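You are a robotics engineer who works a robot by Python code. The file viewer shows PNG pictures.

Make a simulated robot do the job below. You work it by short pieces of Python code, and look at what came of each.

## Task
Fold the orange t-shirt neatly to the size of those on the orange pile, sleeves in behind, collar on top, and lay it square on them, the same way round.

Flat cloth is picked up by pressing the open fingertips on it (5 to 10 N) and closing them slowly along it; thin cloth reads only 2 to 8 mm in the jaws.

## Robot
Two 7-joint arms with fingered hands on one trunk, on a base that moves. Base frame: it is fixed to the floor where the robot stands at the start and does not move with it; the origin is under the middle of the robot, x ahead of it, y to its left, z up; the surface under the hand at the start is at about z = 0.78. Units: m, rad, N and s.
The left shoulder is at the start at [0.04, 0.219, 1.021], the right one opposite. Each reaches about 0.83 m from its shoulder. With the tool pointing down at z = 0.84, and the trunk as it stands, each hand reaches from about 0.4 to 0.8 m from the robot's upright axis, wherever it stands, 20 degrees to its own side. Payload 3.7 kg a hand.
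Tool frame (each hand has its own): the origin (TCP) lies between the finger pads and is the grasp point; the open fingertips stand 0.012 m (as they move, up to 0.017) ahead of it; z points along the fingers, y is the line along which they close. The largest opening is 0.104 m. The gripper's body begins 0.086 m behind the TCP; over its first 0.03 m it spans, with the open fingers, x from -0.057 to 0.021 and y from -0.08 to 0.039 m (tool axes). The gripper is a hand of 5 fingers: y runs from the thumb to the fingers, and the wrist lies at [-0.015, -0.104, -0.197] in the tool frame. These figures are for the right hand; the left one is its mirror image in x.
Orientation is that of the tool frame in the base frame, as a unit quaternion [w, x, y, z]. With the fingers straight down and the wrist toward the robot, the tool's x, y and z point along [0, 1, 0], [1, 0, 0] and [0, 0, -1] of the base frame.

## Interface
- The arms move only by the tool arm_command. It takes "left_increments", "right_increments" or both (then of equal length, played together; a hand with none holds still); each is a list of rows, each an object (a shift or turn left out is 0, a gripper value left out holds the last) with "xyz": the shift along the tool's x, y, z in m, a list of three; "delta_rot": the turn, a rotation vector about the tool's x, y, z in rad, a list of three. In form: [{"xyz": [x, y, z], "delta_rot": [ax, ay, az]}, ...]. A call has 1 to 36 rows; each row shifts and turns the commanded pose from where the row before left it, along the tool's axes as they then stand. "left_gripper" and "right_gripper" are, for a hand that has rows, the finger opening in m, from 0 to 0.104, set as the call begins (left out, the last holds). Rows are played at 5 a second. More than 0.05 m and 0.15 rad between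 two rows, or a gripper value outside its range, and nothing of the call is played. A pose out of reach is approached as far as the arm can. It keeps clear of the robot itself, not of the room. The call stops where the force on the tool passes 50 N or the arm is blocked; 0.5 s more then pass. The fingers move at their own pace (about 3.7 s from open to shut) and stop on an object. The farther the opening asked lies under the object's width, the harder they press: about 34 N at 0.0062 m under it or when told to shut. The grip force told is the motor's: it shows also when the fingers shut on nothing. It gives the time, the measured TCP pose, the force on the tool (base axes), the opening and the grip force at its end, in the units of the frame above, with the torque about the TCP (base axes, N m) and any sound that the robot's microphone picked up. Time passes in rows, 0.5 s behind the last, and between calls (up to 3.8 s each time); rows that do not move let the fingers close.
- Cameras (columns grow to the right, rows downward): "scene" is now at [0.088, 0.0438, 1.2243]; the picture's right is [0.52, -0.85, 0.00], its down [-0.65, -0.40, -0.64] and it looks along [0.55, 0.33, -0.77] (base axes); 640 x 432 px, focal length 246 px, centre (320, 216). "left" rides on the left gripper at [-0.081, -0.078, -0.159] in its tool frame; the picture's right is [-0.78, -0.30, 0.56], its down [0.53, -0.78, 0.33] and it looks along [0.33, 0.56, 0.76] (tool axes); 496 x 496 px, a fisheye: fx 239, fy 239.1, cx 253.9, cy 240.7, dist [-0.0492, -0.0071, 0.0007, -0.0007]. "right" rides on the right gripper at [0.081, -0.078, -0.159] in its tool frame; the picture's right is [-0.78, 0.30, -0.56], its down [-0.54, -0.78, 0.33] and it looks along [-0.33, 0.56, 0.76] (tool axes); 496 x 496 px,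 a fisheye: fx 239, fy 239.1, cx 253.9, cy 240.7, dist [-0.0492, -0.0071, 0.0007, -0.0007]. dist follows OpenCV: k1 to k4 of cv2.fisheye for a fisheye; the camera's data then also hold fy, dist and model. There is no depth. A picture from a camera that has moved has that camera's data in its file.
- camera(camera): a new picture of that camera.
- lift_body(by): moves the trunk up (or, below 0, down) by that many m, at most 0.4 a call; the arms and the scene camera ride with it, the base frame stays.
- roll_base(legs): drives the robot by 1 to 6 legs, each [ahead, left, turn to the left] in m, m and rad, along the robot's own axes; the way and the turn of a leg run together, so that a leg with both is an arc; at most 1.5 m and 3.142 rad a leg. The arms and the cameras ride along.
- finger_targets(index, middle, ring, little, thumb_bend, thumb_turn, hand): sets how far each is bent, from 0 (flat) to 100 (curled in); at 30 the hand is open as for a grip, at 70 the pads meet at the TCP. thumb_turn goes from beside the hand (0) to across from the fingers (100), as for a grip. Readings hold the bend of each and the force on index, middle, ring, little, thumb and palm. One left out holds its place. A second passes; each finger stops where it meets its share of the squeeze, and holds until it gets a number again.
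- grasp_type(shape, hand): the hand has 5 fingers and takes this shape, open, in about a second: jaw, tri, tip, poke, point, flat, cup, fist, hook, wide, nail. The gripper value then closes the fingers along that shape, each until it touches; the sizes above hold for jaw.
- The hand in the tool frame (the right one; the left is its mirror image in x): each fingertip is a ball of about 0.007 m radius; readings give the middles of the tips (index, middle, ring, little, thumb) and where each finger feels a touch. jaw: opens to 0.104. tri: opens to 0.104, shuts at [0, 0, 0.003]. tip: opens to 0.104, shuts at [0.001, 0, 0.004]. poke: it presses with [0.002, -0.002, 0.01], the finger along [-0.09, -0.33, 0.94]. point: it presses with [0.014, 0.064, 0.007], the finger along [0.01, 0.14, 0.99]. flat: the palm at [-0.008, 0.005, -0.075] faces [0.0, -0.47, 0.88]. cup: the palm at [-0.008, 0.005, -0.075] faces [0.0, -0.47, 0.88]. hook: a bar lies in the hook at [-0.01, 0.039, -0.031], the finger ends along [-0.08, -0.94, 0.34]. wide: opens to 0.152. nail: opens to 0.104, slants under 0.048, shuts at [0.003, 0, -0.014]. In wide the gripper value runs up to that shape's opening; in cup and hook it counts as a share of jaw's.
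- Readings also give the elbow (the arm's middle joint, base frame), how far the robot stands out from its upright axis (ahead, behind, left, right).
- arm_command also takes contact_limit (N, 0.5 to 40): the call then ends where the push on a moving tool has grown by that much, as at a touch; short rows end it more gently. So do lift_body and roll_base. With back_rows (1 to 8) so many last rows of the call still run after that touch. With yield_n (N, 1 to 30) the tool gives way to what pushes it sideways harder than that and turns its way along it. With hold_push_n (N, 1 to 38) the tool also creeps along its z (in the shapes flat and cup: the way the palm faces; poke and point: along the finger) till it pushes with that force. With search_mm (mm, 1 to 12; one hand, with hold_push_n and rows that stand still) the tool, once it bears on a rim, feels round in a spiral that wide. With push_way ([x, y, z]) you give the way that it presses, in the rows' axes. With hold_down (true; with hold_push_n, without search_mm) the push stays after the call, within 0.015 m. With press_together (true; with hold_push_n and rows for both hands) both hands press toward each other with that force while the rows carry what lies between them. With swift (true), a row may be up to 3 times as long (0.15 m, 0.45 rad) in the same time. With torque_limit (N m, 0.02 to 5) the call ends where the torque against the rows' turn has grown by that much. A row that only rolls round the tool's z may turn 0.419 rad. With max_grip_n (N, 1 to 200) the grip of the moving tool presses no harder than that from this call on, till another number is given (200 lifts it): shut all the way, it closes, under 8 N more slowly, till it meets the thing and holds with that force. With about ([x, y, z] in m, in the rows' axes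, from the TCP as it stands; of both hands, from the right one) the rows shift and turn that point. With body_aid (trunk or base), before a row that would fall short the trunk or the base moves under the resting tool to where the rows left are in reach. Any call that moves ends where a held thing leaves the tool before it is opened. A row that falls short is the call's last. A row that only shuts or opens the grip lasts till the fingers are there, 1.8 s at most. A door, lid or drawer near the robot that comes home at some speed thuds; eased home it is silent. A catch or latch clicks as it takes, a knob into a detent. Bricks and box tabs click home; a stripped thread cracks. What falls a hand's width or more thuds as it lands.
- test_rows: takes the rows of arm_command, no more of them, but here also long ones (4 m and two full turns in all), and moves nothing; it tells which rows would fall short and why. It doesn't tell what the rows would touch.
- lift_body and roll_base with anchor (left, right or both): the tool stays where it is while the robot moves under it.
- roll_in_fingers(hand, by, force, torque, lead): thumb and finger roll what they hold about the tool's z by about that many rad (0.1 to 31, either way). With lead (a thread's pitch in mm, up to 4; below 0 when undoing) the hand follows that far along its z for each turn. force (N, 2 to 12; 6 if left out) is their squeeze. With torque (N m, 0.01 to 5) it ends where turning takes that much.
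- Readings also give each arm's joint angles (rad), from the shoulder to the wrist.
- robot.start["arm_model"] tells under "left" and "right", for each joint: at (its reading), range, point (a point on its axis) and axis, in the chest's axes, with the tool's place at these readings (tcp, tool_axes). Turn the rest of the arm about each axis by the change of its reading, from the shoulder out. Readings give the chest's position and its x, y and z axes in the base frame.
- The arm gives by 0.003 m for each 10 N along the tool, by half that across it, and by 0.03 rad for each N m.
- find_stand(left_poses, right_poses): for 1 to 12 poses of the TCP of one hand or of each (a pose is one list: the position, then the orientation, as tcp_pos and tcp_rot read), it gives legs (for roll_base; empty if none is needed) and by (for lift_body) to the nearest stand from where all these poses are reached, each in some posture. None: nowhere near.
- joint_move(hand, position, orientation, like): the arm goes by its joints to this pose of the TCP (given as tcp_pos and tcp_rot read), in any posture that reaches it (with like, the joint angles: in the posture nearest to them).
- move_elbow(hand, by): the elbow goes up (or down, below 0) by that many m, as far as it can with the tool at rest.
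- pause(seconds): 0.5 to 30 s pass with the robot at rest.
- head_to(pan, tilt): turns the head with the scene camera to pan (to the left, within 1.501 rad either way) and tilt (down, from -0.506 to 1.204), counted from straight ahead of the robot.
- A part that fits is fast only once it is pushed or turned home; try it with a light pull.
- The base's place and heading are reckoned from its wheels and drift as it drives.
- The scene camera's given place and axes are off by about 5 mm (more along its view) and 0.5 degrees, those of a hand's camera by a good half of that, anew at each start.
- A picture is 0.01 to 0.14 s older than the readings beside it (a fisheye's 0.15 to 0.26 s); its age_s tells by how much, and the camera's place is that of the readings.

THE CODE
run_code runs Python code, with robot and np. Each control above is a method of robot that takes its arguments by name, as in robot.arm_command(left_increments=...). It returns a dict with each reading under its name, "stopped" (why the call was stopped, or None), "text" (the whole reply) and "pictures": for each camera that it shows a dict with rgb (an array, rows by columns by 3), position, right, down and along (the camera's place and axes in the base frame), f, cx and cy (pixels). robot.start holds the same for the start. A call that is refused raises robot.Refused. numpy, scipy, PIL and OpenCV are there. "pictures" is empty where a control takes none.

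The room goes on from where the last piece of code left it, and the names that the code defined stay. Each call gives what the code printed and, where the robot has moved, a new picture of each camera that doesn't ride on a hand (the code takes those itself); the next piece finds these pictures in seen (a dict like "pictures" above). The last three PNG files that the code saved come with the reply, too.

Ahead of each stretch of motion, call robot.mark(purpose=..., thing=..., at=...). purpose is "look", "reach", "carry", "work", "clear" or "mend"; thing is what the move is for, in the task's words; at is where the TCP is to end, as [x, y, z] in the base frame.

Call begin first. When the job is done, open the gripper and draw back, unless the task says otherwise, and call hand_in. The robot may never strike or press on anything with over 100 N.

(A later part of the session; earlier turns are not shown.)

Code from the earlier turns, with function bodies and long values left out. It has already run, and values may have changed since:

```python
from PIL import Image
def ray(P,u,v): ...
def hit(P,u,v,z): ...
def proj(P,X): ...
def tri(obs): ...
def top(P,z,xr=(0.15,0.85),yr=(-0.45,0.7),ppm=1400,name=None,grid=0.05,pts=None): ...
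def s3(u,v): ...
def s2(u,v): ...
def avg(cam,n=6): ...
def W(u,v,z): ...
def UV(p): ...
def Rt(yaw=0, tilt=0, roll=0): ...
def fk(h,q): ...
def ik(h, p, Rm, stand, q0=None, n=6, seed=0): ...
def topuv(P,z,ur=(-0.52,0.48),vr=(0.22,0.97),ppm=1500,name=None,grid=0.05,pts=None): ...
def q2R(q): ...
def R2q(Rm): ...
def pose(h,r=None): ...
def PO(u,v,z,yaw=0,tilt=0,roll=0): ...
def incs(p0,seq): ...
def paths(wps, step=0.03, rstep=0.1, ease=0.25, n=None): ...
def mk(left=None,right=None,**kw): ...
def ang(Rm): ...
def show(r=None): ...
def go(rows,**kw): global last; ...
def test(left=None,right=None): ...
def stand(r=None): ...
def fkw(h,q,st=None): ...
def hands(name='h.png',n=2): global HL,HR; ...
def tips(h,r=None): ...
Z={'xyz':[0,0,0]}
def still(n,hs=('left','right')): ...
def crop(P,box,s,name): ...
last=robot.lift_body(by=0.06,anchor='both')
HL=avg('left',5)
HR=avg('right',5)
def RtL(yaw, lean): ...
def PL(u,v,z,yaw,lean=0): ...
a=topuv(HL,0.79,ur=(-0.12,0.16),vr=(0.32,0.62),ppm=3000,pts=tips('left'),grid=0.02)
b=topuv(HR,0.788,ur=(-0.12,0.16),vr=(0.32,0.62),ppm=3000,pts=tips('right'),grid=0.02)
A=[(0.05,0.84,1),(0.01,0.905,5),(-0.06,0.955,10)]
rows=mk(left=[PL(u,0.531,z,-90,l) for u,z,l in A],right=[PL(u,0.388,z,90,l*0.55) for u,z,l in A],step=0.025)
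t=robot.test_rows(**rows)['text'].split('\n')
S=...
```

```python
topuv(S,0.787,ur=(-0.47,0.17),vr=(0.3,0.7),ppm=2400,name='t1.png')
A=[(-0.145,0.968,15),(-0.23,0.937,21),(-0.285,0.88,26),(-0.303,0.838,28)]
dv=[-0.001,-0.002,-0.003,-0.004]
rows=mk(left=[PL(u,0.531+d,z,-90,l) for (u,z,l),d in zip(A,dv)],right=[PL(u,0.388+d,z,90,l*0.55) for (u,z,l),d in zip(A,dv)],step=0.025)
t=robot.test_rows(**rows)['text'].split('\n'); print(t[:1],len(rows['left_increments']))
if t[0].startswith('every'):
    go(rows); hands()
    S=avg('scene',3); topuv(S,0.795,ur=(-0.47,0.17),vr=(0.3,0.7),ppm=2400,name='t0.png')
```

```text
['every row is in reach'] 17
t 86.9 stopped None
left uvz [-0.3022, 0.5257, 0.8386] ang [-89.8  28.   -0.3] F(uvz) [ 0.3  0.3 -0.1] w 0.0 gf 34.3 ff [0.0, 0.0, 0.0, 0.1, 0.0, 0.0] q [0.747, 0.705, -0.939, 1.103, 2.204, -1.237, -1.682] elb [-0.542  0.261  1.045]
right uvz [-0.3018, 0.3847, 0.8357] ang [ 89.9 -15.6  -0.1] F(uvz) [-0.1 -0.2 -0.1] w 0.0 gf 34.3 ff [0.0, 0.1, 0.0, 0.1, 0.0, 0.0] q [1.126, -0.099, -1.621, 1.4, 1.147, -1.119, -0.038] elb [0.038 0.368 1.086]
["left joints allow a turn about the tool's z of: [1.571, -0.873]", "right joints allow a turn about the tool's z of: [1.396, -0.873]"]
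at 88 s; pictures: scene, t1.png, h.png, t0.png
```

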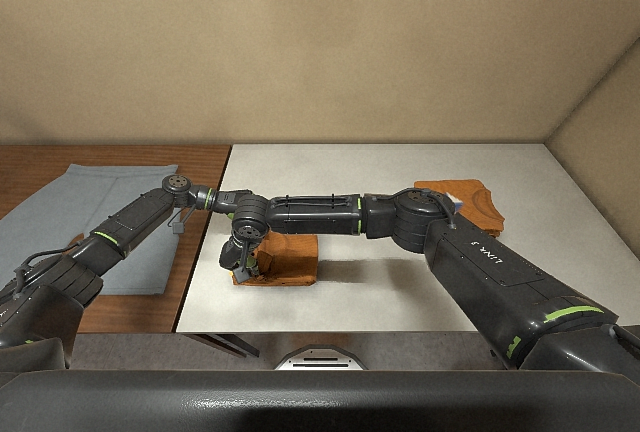

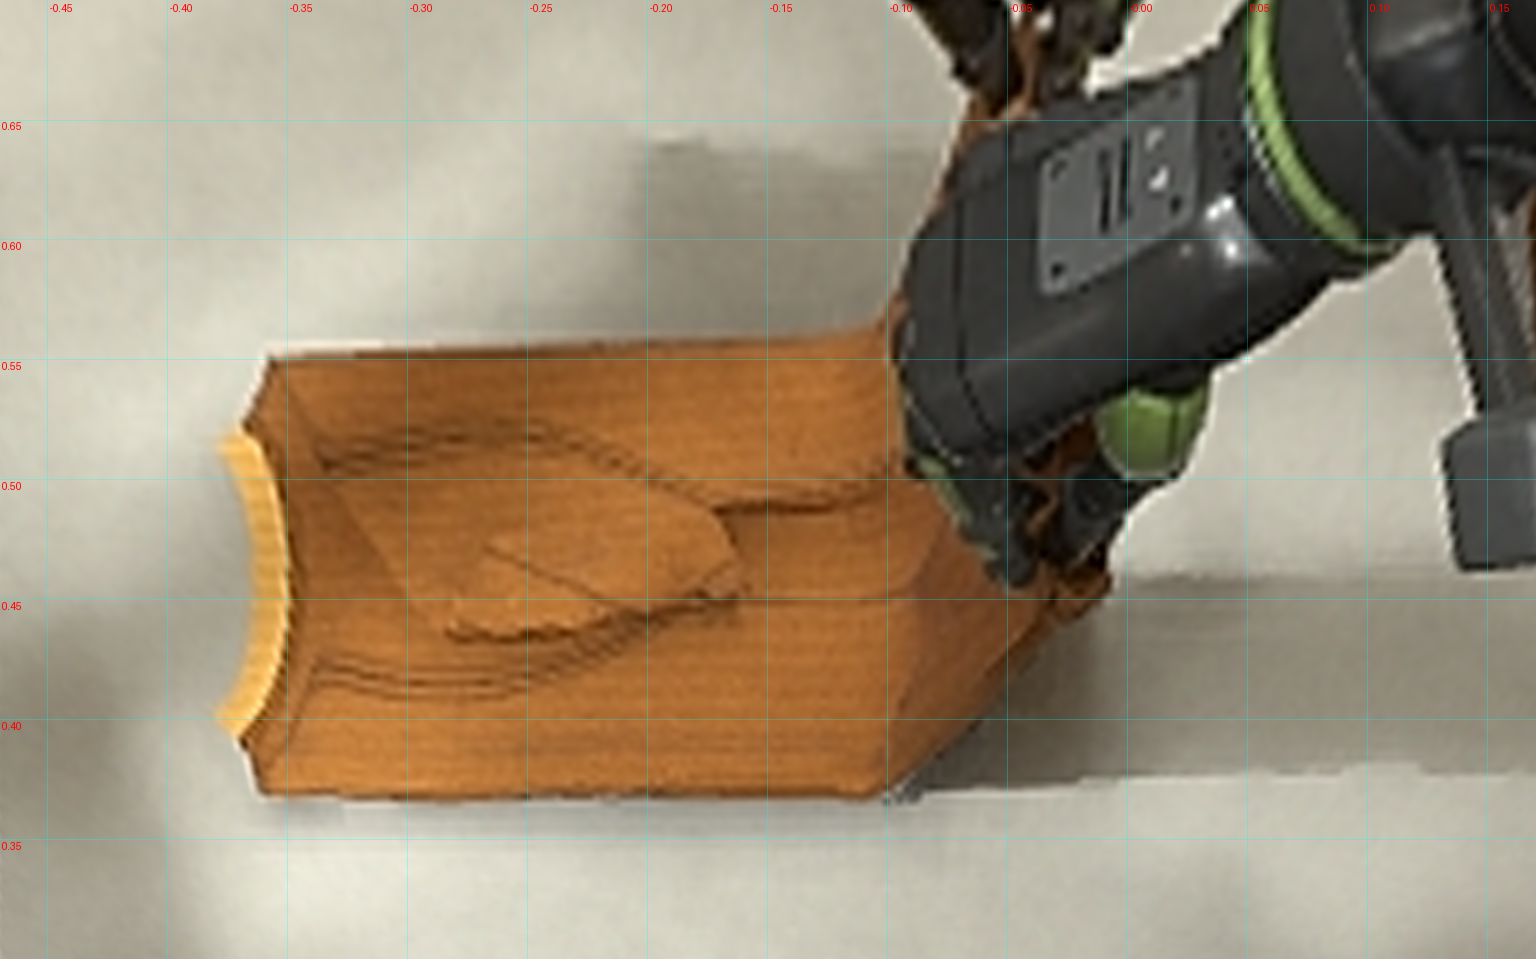

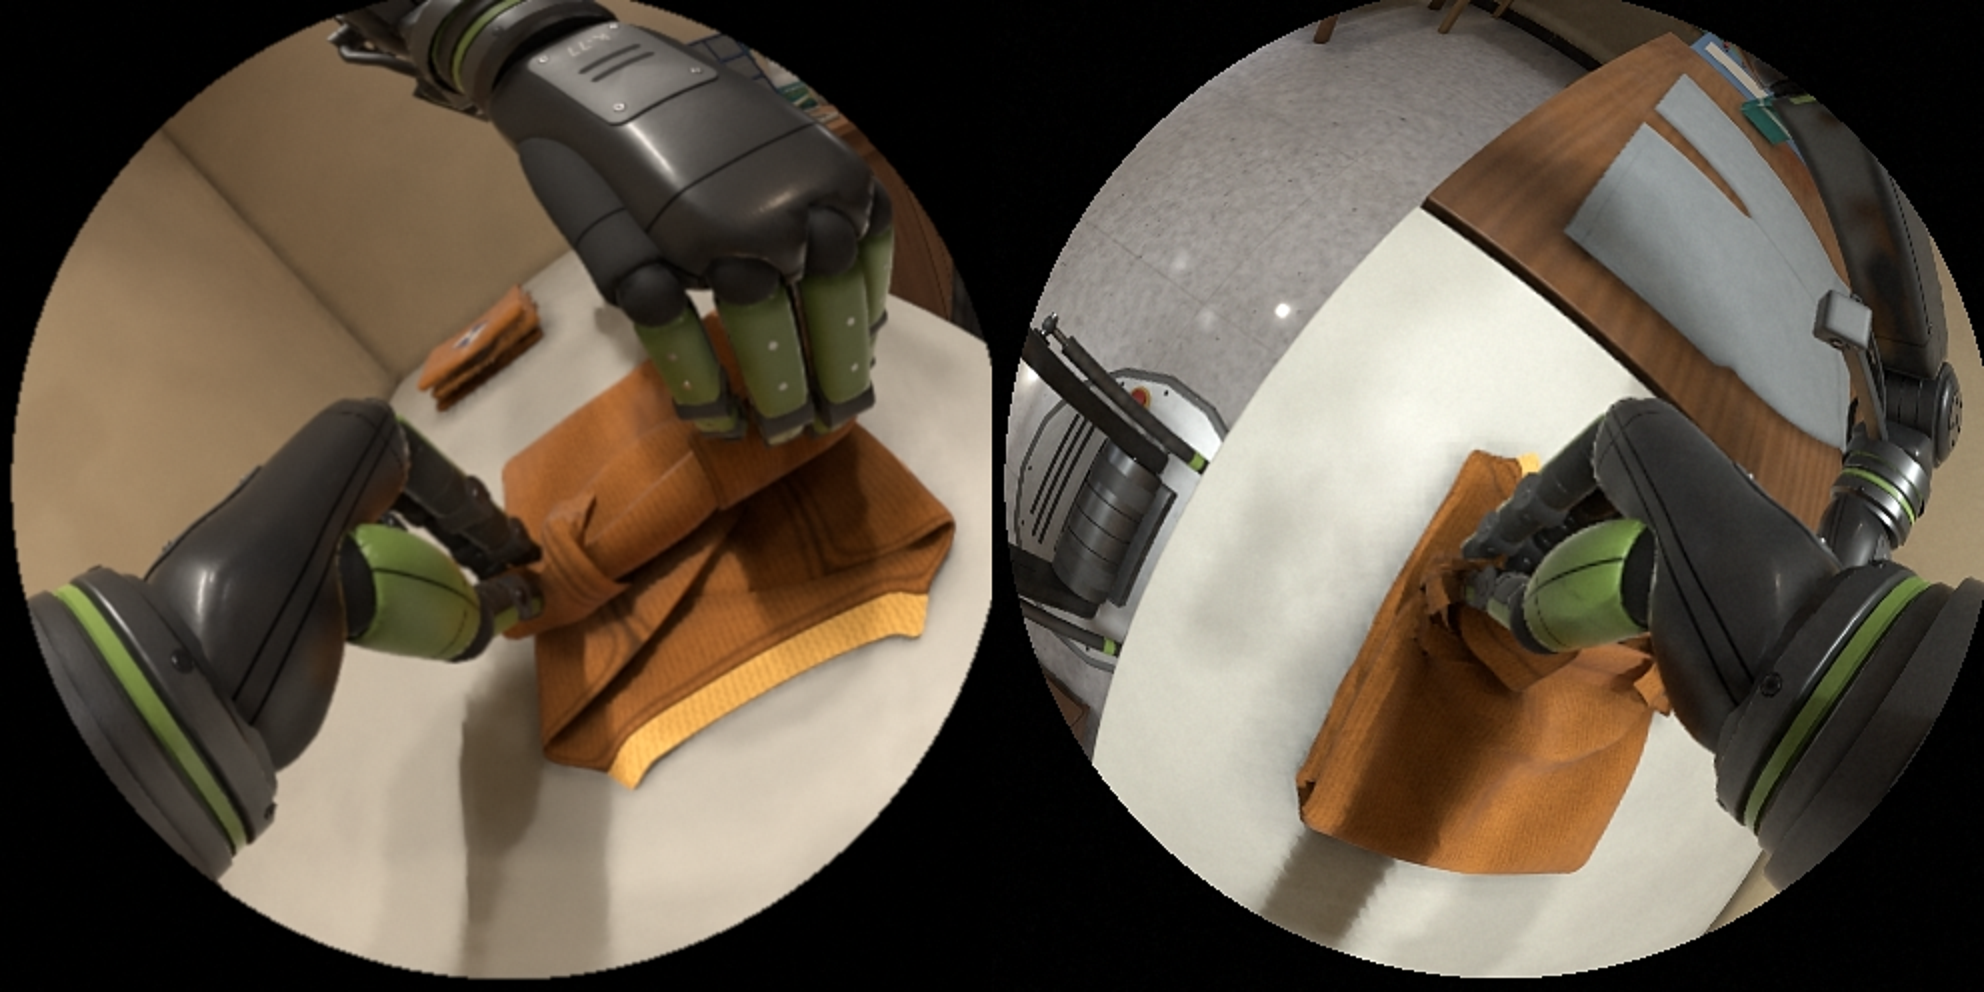

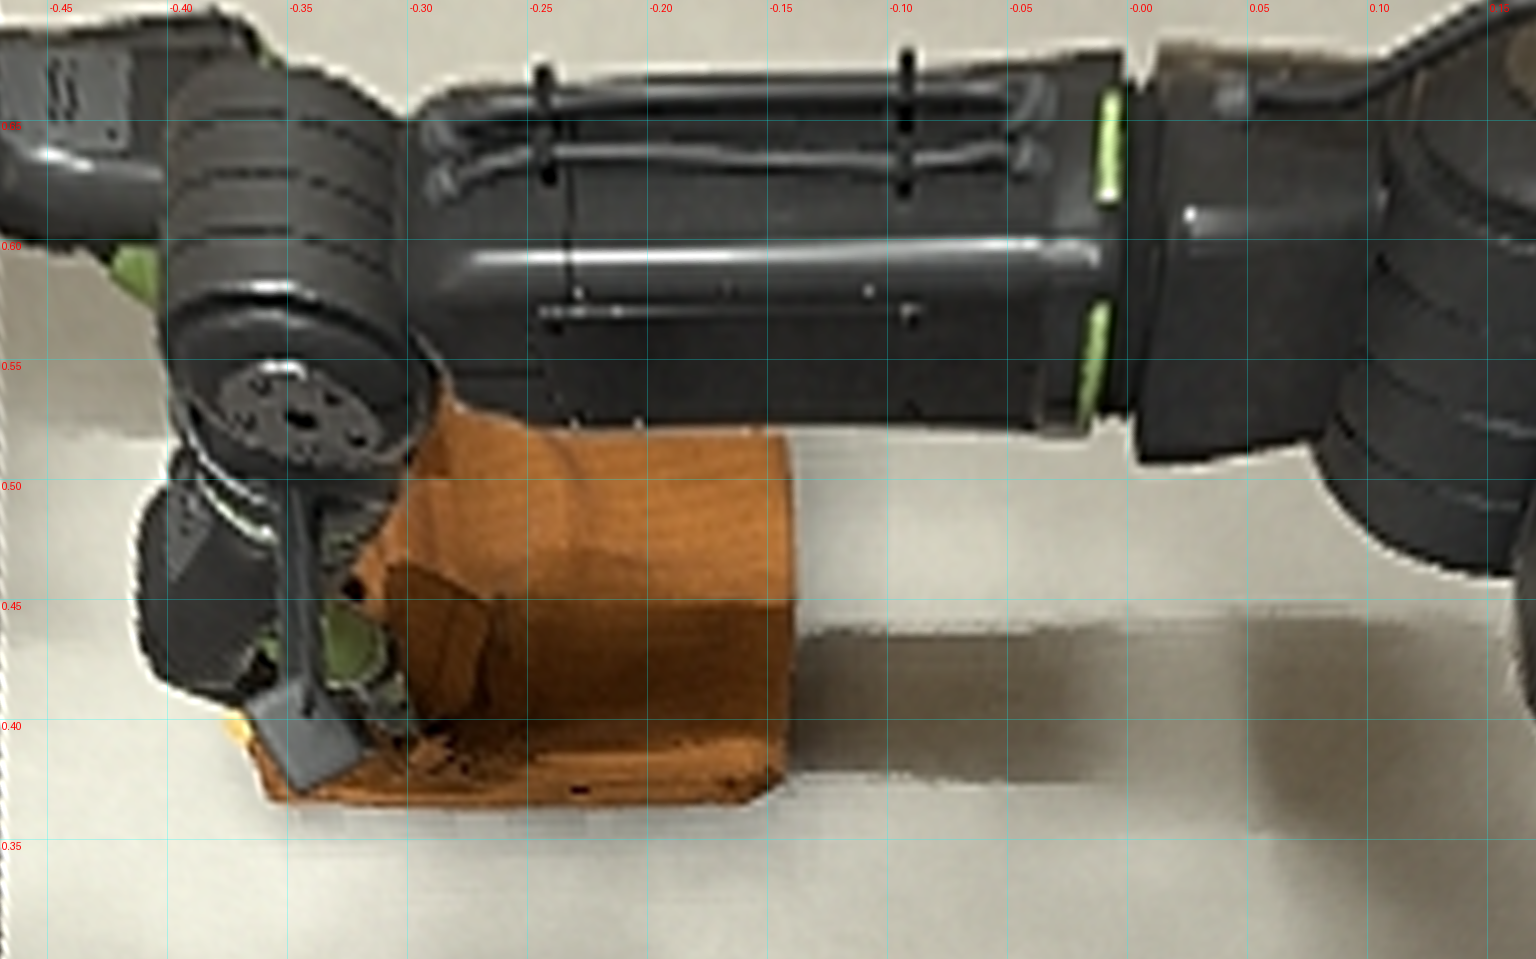

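```python
go(mk(left=[PL(-0.310,0.526,0.822,-90,28)],right=[PL(-0.310,0.383,0.819,90,15)],n=3))
robot.mark(purpose="clear",thing="orange t-shirt",at=[float(x) for x in W(-0.36,0.383,0.875)])
rows=mk(left=[PL(-0.335,0.526,0.820,-90,18),PL(-0.365,0.526,0.824,-90,12),PL(-0.365,0.526,0.875,-90,8)],right=[PL(-0.335,0.383,0.817,90,12),PL(-0.365,0.383,0.821,90,8),PL(-0.36,0.383,0.875,90,4)],step=0.015)
rows={k:[dict(Z) for _ in range(5)]+v for k,v in rows.items()}
t=robot.test_rows(**rows)['text'].split('\n'); print(t[:1])
if t[0].startswith('every'):
    go(rows,left_gripper=0.026,right_gripper=0.026); hands()
    S=avg('scene',3); topuv(S,0.795,ur=(-0.47,0.17),vr=(0.3,0.7),ppm=2400,name='t0.png')
    a=topuv(HL,0.80,ur=(-0.42,-0.1),vr=(0.32,0.62),ppm=2800,grid=0.02); b=topuv(HR,0.80,ur=(-0.42,-0.1),vr=(0.32,0.62),ppm=2800,grid=0.02)
    Image.fromarray(np.hstack([np.array(a),np.array(b)])).save('t1.png')
```

```text
t 89.2 stopped None
left uvz [-0.3099, 0.5254, 0.8216] ang [-89.9  28.1   0.2] F(uvz) [ 0.2 -0.1  0.4] w 0.0 gf 34.0 ff [0.0, 0.1, 0.0, 0.1, 0.0, 0.1] q [0.731, 0.684, -0.929, 1.035, 2.206, -1.26, -1.745] elb [-0.537  0.261  1.04 ]
right uvz [-0.3097, 0.3825, 0.8189] ang [ 89.9 -15.2   0.1] F(uvz) [0. 0. 0.] w 0.0 gf 33.9 ff [0.1, 0.0, 0.1, 0.0, 0.0, 0.0] q [1.093, -0.124, -1.637, 1.346, 1.129, -1.086, -0.059] elb [0.03  0.361 1.078]
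["left joints allow a turn about the tool's z of: [1.571, -1.047]", "right joints allow a turn about the tool's z of: [1.222, -0.698]"]
['every row is in reach']
t 93.2 stopped None
left uvz [-0.3655, 0.5262, 0.8755] ang [-89.7   8.1  -0.1] F(uvz) [-0.  -0.2 -0.2] w 0.0258 gf 0.2 ff [0.1, 0.0, 0.0, 0.0, 0.1, 0.0] q [0.92, 0.873, -1.058, 1.326, 1.957, -1.234, -1.382] elb [-0.58   0.26   1.098]
right uvz [-0.3604, 0.3835, 0.8759] ang [90.  -3.9 -0.2] F(uvz) [-0.4 -0.2 -0.4] w 0.0265 gf 0.0 ff [0.0, 0.1, 0.1, 0.1, 0.1, 0.0] q [1.119, -0.141, -1.539, 1.393, 1.134, -1.004, -0.047] elb [0.025 0.365 1.087]
["left joints allow a turn about the tool's z of: [1.92, -1.92]", "right joints allow a turn about the tool's z of: [1.222, -0.698]"]
at 93 s; pictures: scene, h.png, t0.png, t1.png
```

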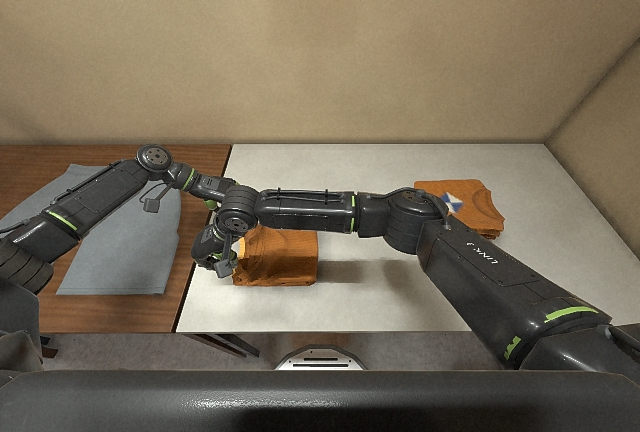

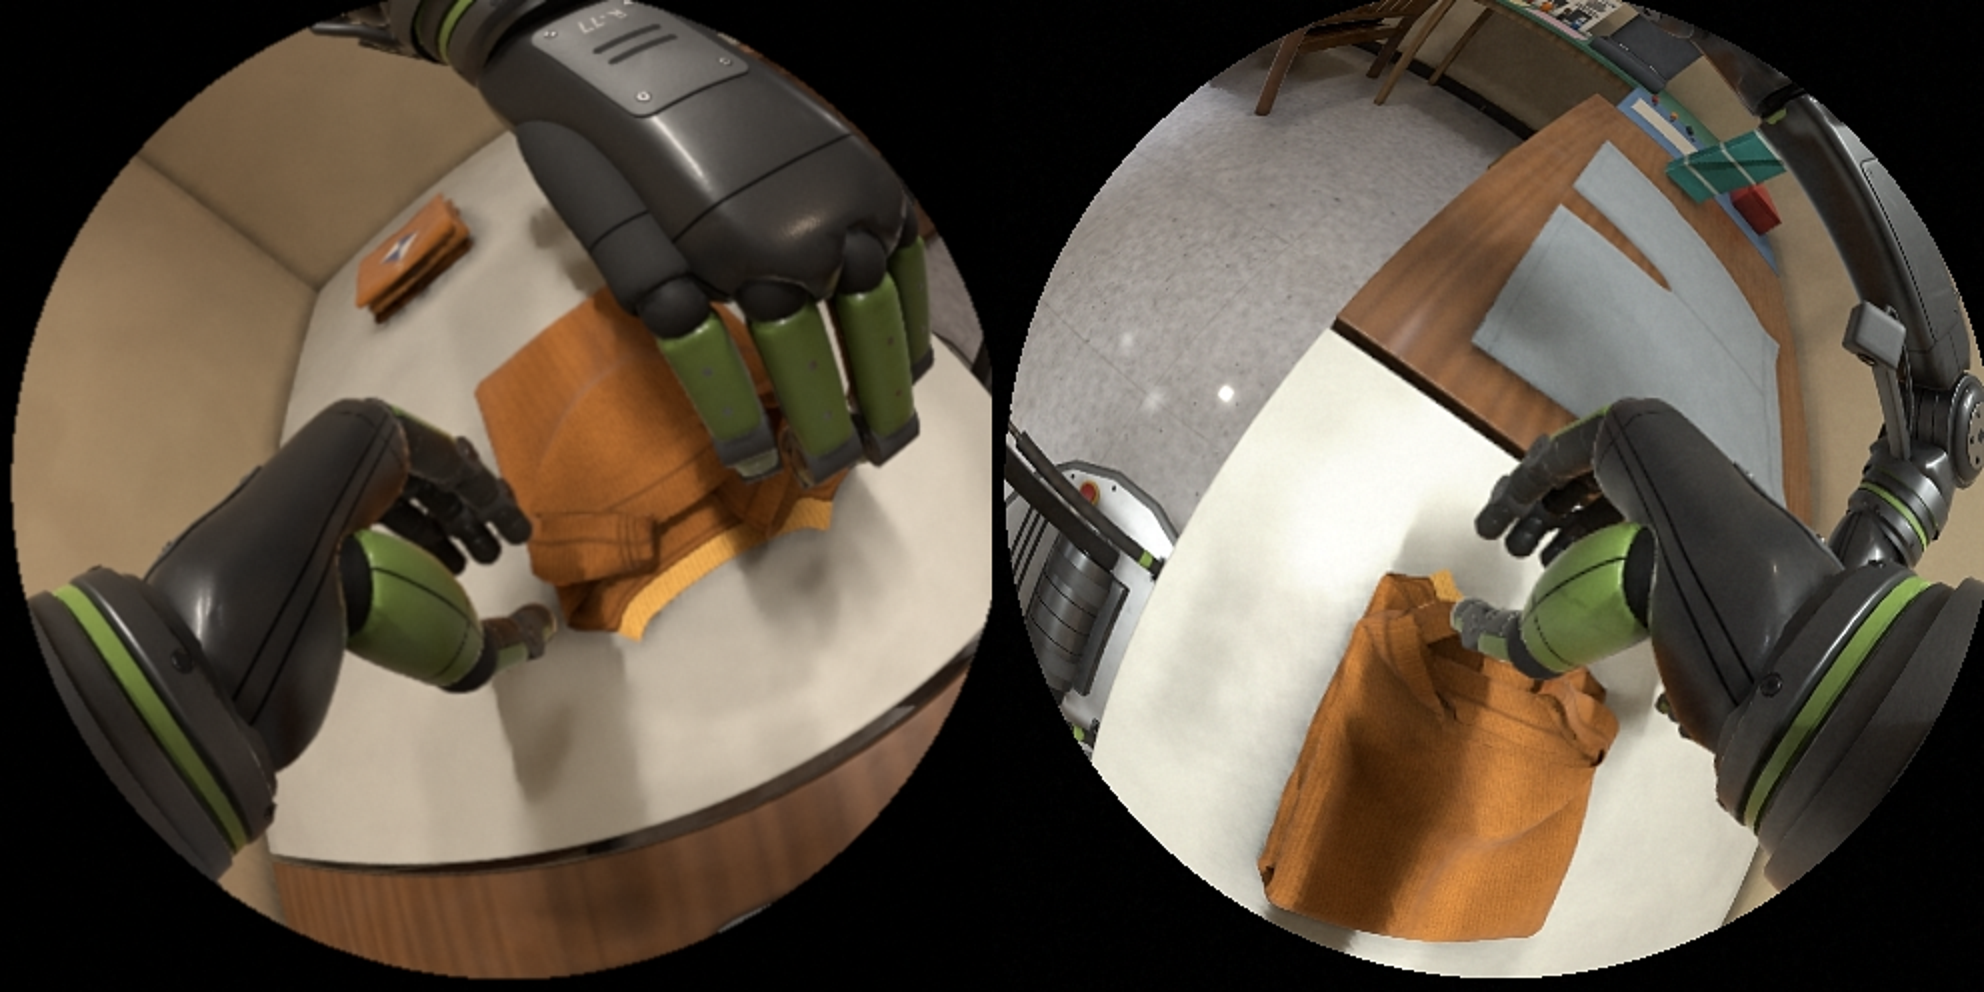

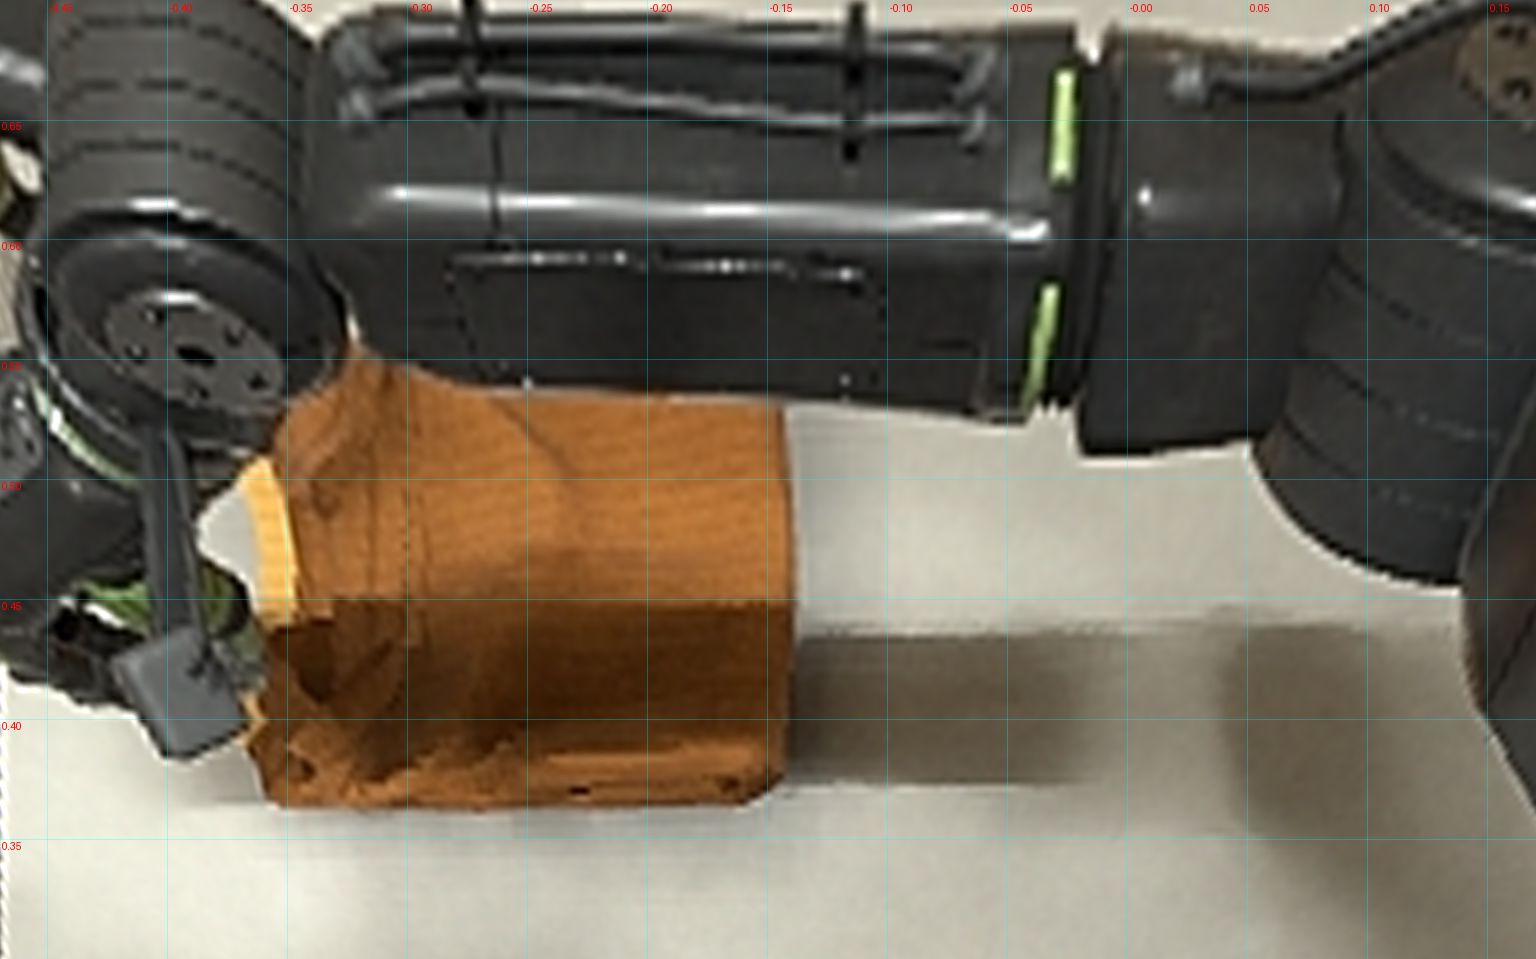

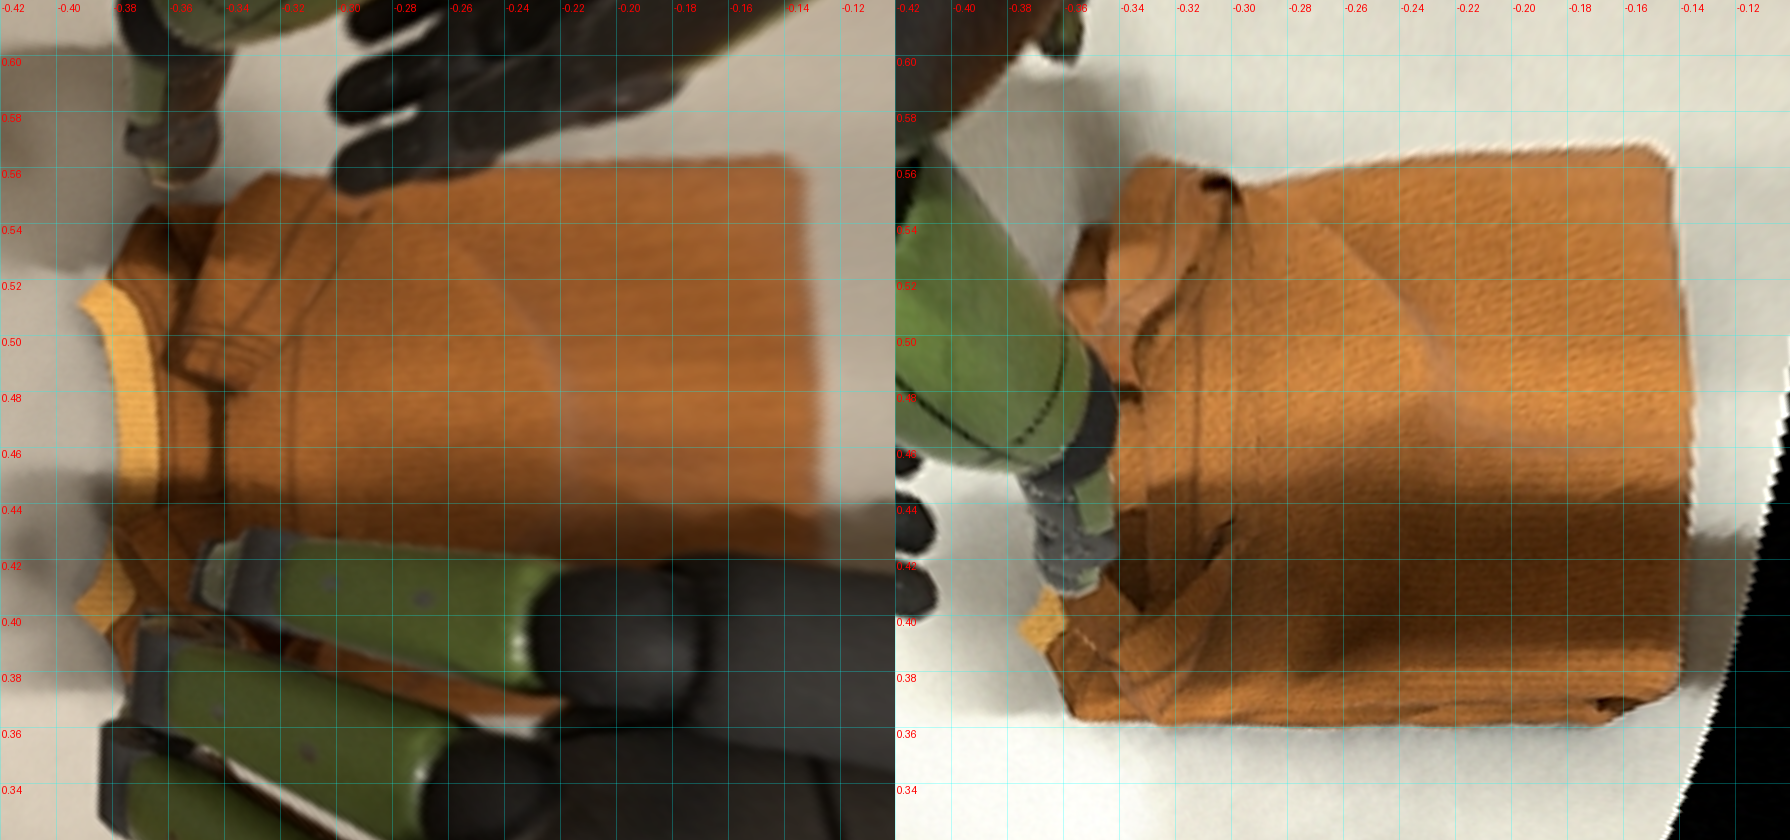

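```python
lay=[(0.45,1.12,10),(0.40,1.085,12),(0.3,0.99,20),(0.18,0.865,28),(0.13,0.87,15),(0.12,0.93,10)]
for st in [(0.05,0.10,-25,1.22),(0.04,0.12,-18,1.22),(0.04,0.11,-32,1.22)]:
    print(st)
    for i,(u,z,l) in enumerate(lay):
        a=ik('left',*PL(u,0.681,z,-90,10+l*0.7),st,q0=last['left_joint angles'],n=1)[0]; b=ik('right',*PL(u,0.538,z,90,l*0.7),st,q0=last['right_joint angles'],n=1)[0]
        print(u,z,'L',round(a[0],3),a[1],a[2],'R',round(b[0],3),b[1],b[2])
def pl(P): return [float(x) for x in P[0]]+R2q(P[1])
f=robot.find_stand(left_poses=[pl(PL(u,0.681,z,-90,10+l*0.7)) for u,z,l in lay],right_poses=[pl(PL(u,0.538,z,90,l*0.7)) for u,z,l in lay]); print(f['text'])
```

```text
(0.05, 0.1, -25, 1.22)
0.45 1.12 L 0.154 [ 1.612 -0.25  -0.846  0.142  1.575 -0.998 -0.93 ] [0.082 0.463 1.247] R 0.001 [ 1.723  0.386 -1.471  0.729  2.082 -1.797 -1.54 ] [0.484 0.269 1.268]
0.4 1.085 L 0.001 [ 1.45   0.001 -0.999  0.576  1.649 -1.006 -0.78 ] [0.018 0.507 1.194] R 0.0 [ 1.653  0.42  -1.455  0.988  2.046 -1.654 -1.374] [0.493 0.264 1.247]
0.3 0.99 L 0.0 [ 1.037  0.328 -0.796  1.1    1.549 -0.955 -0.808] [-0.097  0.51   1.078] R 0.0 [ 1.484  0.327 -1.469  1.252  1.826 -1.431 -1.106] [0.472 0.284 1.196]
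0.18 0.865 L 0.0 [ 0.614  0.411 -0.401  1.118  1.63  -1.057 -1.279] [-0.161  0.446  0.992] R 0.0 [ 1.238  0.036 -1.515  1.17   1.487 -1.291 -0.911] [0.386 0.319 1.118]
0.13 0.87 L 0.0 [ 0.632  0.572 -0.51   1.247  1.601 -1.076 -1.117] [-0.205  0.455  1.012] R 0.0 [ 1.192 -0.003 -1.457  1.154  1.547 -1.229 -0.935] [0.373 0.319 1.105]
0.12 0.93 L 0.0 [ 0.757  0.697 -0.632  1.383  1.628 -1.096 -0.916] [-0.229  0.477  1.05 ] R 0.0 [ 1.295  0.023 -1.435  1.231  1.664 -1.249 -0.882] [0.385 0.325 1.136]
(0.04, 0.12, -18, 1.22)
0.45 1.12 L 0.286 [ 1.64  -0.371 -1.404  0.168  2.136 -0.881 -0.915] [0.062 0.457 1.244] R 0.0 [ 1.747  0.713 -1.516  1.065  2.135 -1.734 -1.424] [0.522 0.266 1.266]
0.4 1.085 L 0.021 [ 1.541 -0.303 -0.944  0.203  1.699 -1.01  -0.982] [0.042 0.474 1.224] R 0.0 [ 1.66   0.717 -1.47   1.268  2.071 -1.61  -1.277] [0.524 0.268 1.245]
0.3 0.99 L 0.0 [ 1.119  0.17  -0.943  0.994  1.619 -0.902 -0.84 ] [-0.101  0.511  1.094] R 0.0 [ 1.471  0.595 -1.464  1.506  1.82  -1.395 -1.002] [0.5   0.299 1.195]
0.18 0.865 L 0.0 [ 0.702  0.302 -0.566  1.058  1.646 -1.014 -1.283] [-0.17   0.451  0.999] R 0.0 [ 1.224  0.282 -1.513  1.439  1.454 -1.266 -0.764] [0.418 0.346 1.116]
0.13 0.87 L 0.0 [ 0.731  0.449 -0.664  1.199  1.587 -1.049 -1.104] [-0.211  0.46   1.015] R 0.0 [ 1.162  0.239 -1.437  1.425  1.494 -1.205 -0.784] [0.404 0.346 1.098]
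0.12 0.93 L 0.0 [ 0.86   0.554 -0.773  1.339  1.603 -1.079 -0.898] [-0.234  0.481  1.052] R 0.0 [ 1.265  0.262 -1.414  1.494  1.613 -1.221 -0.737] [0.414 0.353 1.129]
(0.04, 0.11, -32, 1.22)
0.45 1.12 L 0.002 [ 1.556 -0.042 -0.97   0.401  1.598 -1.028 -0.744] [0.07  0.511 1.228] R 0.003 [ 1.716  0.115 -1.386  0.387  1.967 -1.895 -1.715] [0.429 0.283 1.27 ]
0.4 1.085 L 0.0 [ 1.368  0.224 -0.978  0.89   1.529 -0.99  -0.56 ] [-0.006  0.549  1.169] R 0.001 [ 1.656  0.227 -1.447  0.796  2.033 -1.706 -1.483] [0.458 0.264 1.249]
0.3 0.99 L 0.0 [ 0.935  0.484 -0.718  1.293  1.473 -0.936 -0.673] [-0.112  0.534  1.063] R 0.0 [ 1.492  0.176 -1.478  1.127  1.839 -1.459 -1.197] [0.446 0.274 1.197]
0.18 0.865 L 0.0 [ 0.464  0.549 -0.333  1.3    1.657 -0.977 -1.196] [-0.185  0.462  0.985] R 0.0 [ 1.239 -0.09  -1.528  1.075  1.5   -1.309 -1.001] [0.365 0.304 1.119]
0.13 0.87 L 0.0 [ 0.451  0.687 -0.364  1.416  1.582 -1.034 -1.036] [-0.223  0.469  1.005] R 0.0 [ 1.198 -0.126 -1.48   1.061  1.573 -1.251 -1.023] [0.352 0.305 1.109]
0.12 0.93 L 0.0 [ 0.576  0.836 -0.483  1.545  1.613 -1.049 -0.834] [-0.247  0.494  1.047] R 0.0 [ 1.305 -0.099 -1.459  1.142  1.698 -1.27  -0.967] [0.366 0.311 1.14 ]
legs: None
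by: None
at 93 s; pictures: scene
```

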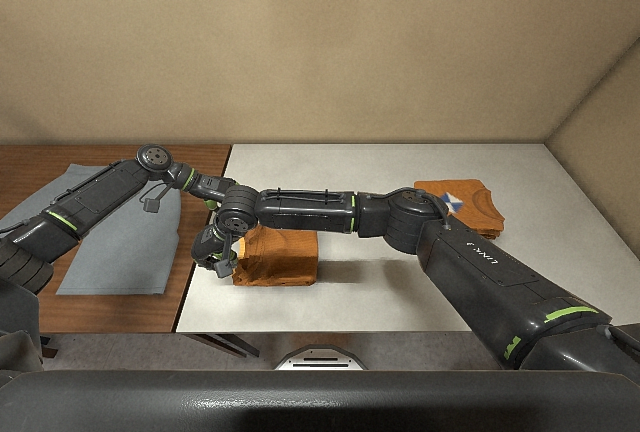

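```python
def ev(h,P,st,q0):
    o=ik(h,P[0],P[1],st,q0=q0,n=1)[0]; return o
for st in [(0.05,0.10,-25,1.22),(0.05,0.09,-20,1.22),(0.05,0.09,-28,1.22)]:
  for yl,ll,yr,lr in [(-90,30,90,10),(-78,30,78,10),(-72,32,75,15)]:
    print(st,yl,ll,yr,lr)
    for u,z in [(0.455,1.07),(0.175,0.86),(0.12,0.88)]:
        a=ev('left',PL(u,0.681,z,yl,ll),st,last['left_joint angles']); b=ev('right',PL(u,0.538,z,yr,lr if u>0.3 else 22),st,last['right_joint angles'])
        print('  ',u,z,'L',round(a[0],3),a[1],'R',round(b[0],3),b[1])
f=robot.find_stand(left_poses=[pl(PL(0.455,0.681,1.07,-78,30)),pl(PL(0.175,0.681,0.86,-78,30))],right_poses=[pl(PL(0.455,0.538,1.07,78,10)),pl(PL(0.175,0.538,0.86,78,20))]); print(f['text'])
```

```text
(0.05, 0.1, -25, 1.22) -90 30 90 10
   0.455 1.07 L 0.023 [ 1.442 -0.211 -0.676  0.188  1.668 -0.887 -1.188] R 0.0 [ 1.644  0.424 -1.48   0.827  2.012 -1.706 -1.538]
   0.175 0.86 L 0.0 [ 0.6    0.408 -0.379  1.108  1.635 -1.067 -1.306] R 0.0 [ 1.238  0.003 -1.533  1.153  1.453 -1.301 -0.884]
   0.12 0.88 L 0.0 [ 0.531  0.524 -0.306  1.227  1.685 -1.138 -1.274] R 0.0 [ 1.274 -0.12  -1.548  1.118  1.466 -1.31  -0.793]
(0.05, 0.1, -25, 1.22) -78 30 78 10
   0.455 1.07 L 0.001 [ 1.363 -0.061 -1.003  0.565  1.673 -0.693 -0.663] R 0.0 [ 1.612  0.518 -1.414  0.992  1.954 -1.582 -1.298]
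   0.175 0.86 L 0.0 [ 0.547  0.471 -0.452  1.233  1.613 -0.875 -1.042] R 0.0 [ 1.213  0.063 -1.52   1.287  1.309 -1.234 -0.614]
   0.12 0.88 L 0.0 [ 0.468  0.576 -0.346  1.344  1.652 -0.957 -1.026] R 0.0 [ 1.257 -0.062 -1.545  1.255  1.322 -1.246 -0.513]
(0.05, 0.1, -25, 1.22) -72 32 75 15
   0.455 1.07 L 0.0 [ 1.338 -0.006 -1.074  0.693  1.596 -0.595 -0.424] R 0.0 [ 1.635  0.539 -1.45   1.088  1.888 -1.528 -1.196]
   0.175 0.86 L 0.0 [ 0.504  0.474 -0.436  1.277  1.591 -0.802 -0.941] R 0.0 [ 1.207  0.076 -1.517  1.318  1.269 -1.221 -0.545]
   0.12 0.88 L 0.0 [ 0.418  0.566 -0.31   1.386  1.621 -0.896 -0.928] R 0.0 [ 1.253 -0.05  -1.545  1.286  1.282 -1.235 -0.442]
(0.05, 0.09, -20, 1.22) -90 30 90 10
   0.455 1.07 L 0.217 [ 1.462 -0.299 -0.866  0.139  1.883 -0.813 -1.242] R 0.0 [ 1.647  0.555 -1.489  0.917  2.021 -1.686 -1.496]
   0.175 0.86 L 0.0 [ 0.734  0.302 -0.464  0.915  1.658 -1.092 -1.394] R 0.0 [ 1.238  0.101 -1.52   1.206  1.45  -1.293 -0.844]
   0.12 0.88 L 0.0 [ 0.672  0.424 -0.405  1.058  1.688 -1.166 -1.341] R 0.0 [ 1.279 -0.023 -1.538  1.17   1.464 -1.301 -0.752]
(0.05, 0.09, -20, 1.22) -78 30 78 10
   0.455 1.07 L 0.093 [ 1.46  -0.311 -0.858  0.15   1.78  -0.729 -0.993] R 0.0 [ 1.61   0.642 -1.417  1.067  1.956 -1.568 -1.262]
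   0.175 0.86 L 0.0 [ 0.655  0.335 -0.468  1.066  1.583 -0.942 -1.122] R 0.0 [ 1.212  0.158 -1.504  1.335  1.303 -1.229 -0.574]
   0.12 0.88 L 0.0 [ 0.592  0.447 -0.388  1.194  1.609 -1.026 -1.085] R 0.0 [ 1.261  0.032 -1.534  1.301  1.317 -1.241 -0.473]
(0.05, 0.09, -20, 1.22) -72 32 75 15
   0.455 1.07 L 0.022 [ 1.435 -0.301 -0.838  0.194  1.719 -0.678 -0.865] R 0.0 [ 1.636  0.659 -1.452  1.157  1.887 -1.52  -1.161]
   0.175 0.86 L 0.0 [ 0.613  0.345 -0.461  1.118  1.573 -0.866 -1.02 ] R 0.0 [ 1.205  0.17  -1.502  1.364  1.262 -1.218 -0.505]
   0.12 0.88 L 0.0 [ 0.555  0.469 -0.4    1.242  1.621 -0.935 -0.988] R 0.0 [ 1.257  0.042 -1.534  1.331  1.276 -1.231 -0.402]
(0.05, 0.09, -28, 1.22) -90 30 90 10
   0.455 1.07 L 0.006 [ 1.412 -0.116 -0.714  0.283  1.675 -0.892 -1.132] R 0.001 [ 1.638  0.248 -1.44   0.593  1.958 -1.759 -1.638]
   0.175 0.86 L 0.0 [ 0.569  0.439 -0.303  1.114  1.625 -1.087 -1.31 ] R 0.0 [ 1.239 -0.106 -1.525  1.01   1.464 -1.313 -0.973]
   0.12 0.88 L 0.0 [ 0.498  0.567 -0.254  1.227  1.705 -1.14  -1.283] R 0.001 [ 1.272 -0.226 -1.539  0.974  1.476 -1.321 -0.886]
(0.05, 0.09, -28, 1.22) -78 30 78 10
   0.455 1.07 L 0.0 [ 1.341  0.017 -0.962  0.621  1.62  -0.705 -0.628] R 0.0 [ 1.613  0.369 -1.396  0.815  1.93  -1.615 -1.372]
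   0.175 0.86 L 0.0 [ 0.504  0.487 -0.352  1.238  1.589 -0.908 -1.048] R 0.0 [ 1.217 -0.036 -1.516  1.162  1.33  -1.235 -0.696]
   0.12 0.88 L 0.0 [ 0.414  0.562 -0.206  1.345  1.6   -1.018 -1.033] R 0.0 [ 1.256 -0.158 -1.538  1.13   1.34  -1.247 -0.6  ]
(0.05, 0.09, -28, 1.22) -72 32 75 15
   0.455 1.07 L 0.0 [ 1.317  0.068 -1.028  0.739  1.545 -0.612 -0.397] R 0.0 [ 1.632  0.4   -1.434  0.931  1.874 -1.553 -1.263]
   0.175 0.86 L 0.0 [ 0.457  0.48  -0.322  1.282  1.559 -0.844 -0.949] R 0.0 [ 1.211 -0.022 -1.514  1.196  1.291 -1.221 -0.626]
   0.12 0.88 L 0.0 [ 0.371  0.575 -0.208  1.386  1.606 -0.929 -0.938] R 0.0 [ 1.252 -0.144 -1.538  1.164  1.301 -1.234 -0.528]
legs: [[0.225, -0.225, 0.0]]
by: 0.0
at 93 s; pictures: scene
```

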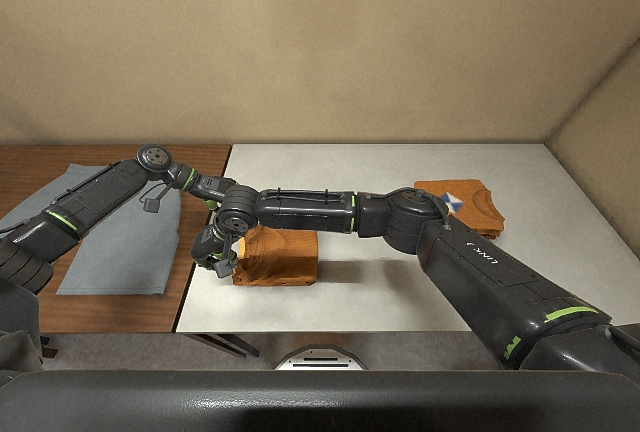

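```python
robot.mark(purpose="reach",thing="orange t-shirt",at=[float(x) for x in W(-0.148,0.392,0.797)])
rows=mk(left=[PL(-0.19,0.533,0.868,-86,-5),PL(-0.148,0.535,0.836,-85,-8)],right=[PL(-0.19,0.39,0.868,86,-7),PL(-0.148,0.392,0.836,85,-10)],step=0.035)
t=robot.test_rows(**rows)['text'].split('\n'); print(t[:1],len(rows['left_increments']))
if t[0].startswith('every'):
    go(rows,left_gripper=0.036,right_gripper=0.036); hands(n=3)
    S=avg('scene',3); topuv(S,0.80,ur=(-0.42,0.0),vr=(0.32,0.64),ppm=3000,name='t0.png',grid=0.02)
    a=topuv(HL,0.797,ur=(-0.3,-0.05),vr=(0.32,0.62),ppm=3200,grid=0.02,pts=tips('left')); b=topuv(HR,0.795,ur=(-0.3,-0.05),vr=(0.32,0.62),ppm=3200,grid=0.02,pts=tips('right'))
    Image.fromarray(np.hstack([np.array(a),np.array(b)])).save('t1.png'); print(tips('left'),tips('right'))
```

```text
['every row is in reach'] 9
t 96.1 stopped None
left uvz [-0.148, 0.5349, 0.8348] ang [-85.1  -8.2   0.7] F(uvz) [ 0.1 -0.2 -0.1] w 0.0366 gf 0.0 ff [0.0, 0.0, 0.1, 0.0, 0.1, 0.0] q [1.065, 0.374, -1.344, 1.34, 1.393, -1.068, -0.649] elb [-0.446  0.349  1.079]
right uvz [-0.1481, 0.3923, 0.8352] ang [85.   9.8  0.7] F(uvz) [ 0.  -0.3 -0.2] w 0.0354 gf 0.0 ff [0.1, 0.1, 0.0, 0.1, 0.0, 0.0] q [0.927, 0.637, -1.508, 1.902, 1.218, -0.644, -0.321] elb [0.263 0.3   1.063]
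["left joints allow a turn about the tool's z of: [1.047, -1.745]", "right joints allow a turn about the tool's z of: [2.269, -1.92]"]
[[-0.124  0.531  0.827]
 [-0.124  0.549  0.827]
 [-0.124  0.564  0.832]
 [-0.123  0.581  0.844]
 [-0.174  0.532  0.835]] [[-0.174  0.388  0.836]
 [-0.173  0.406  0.836]
 [-0.171  0.422  0.838]
 [-0.169  0.438  0.852]
 [-0.123  0.39   0.827]]
at 96 s; pictures: scene, h.png, t0.png, t1.png
```

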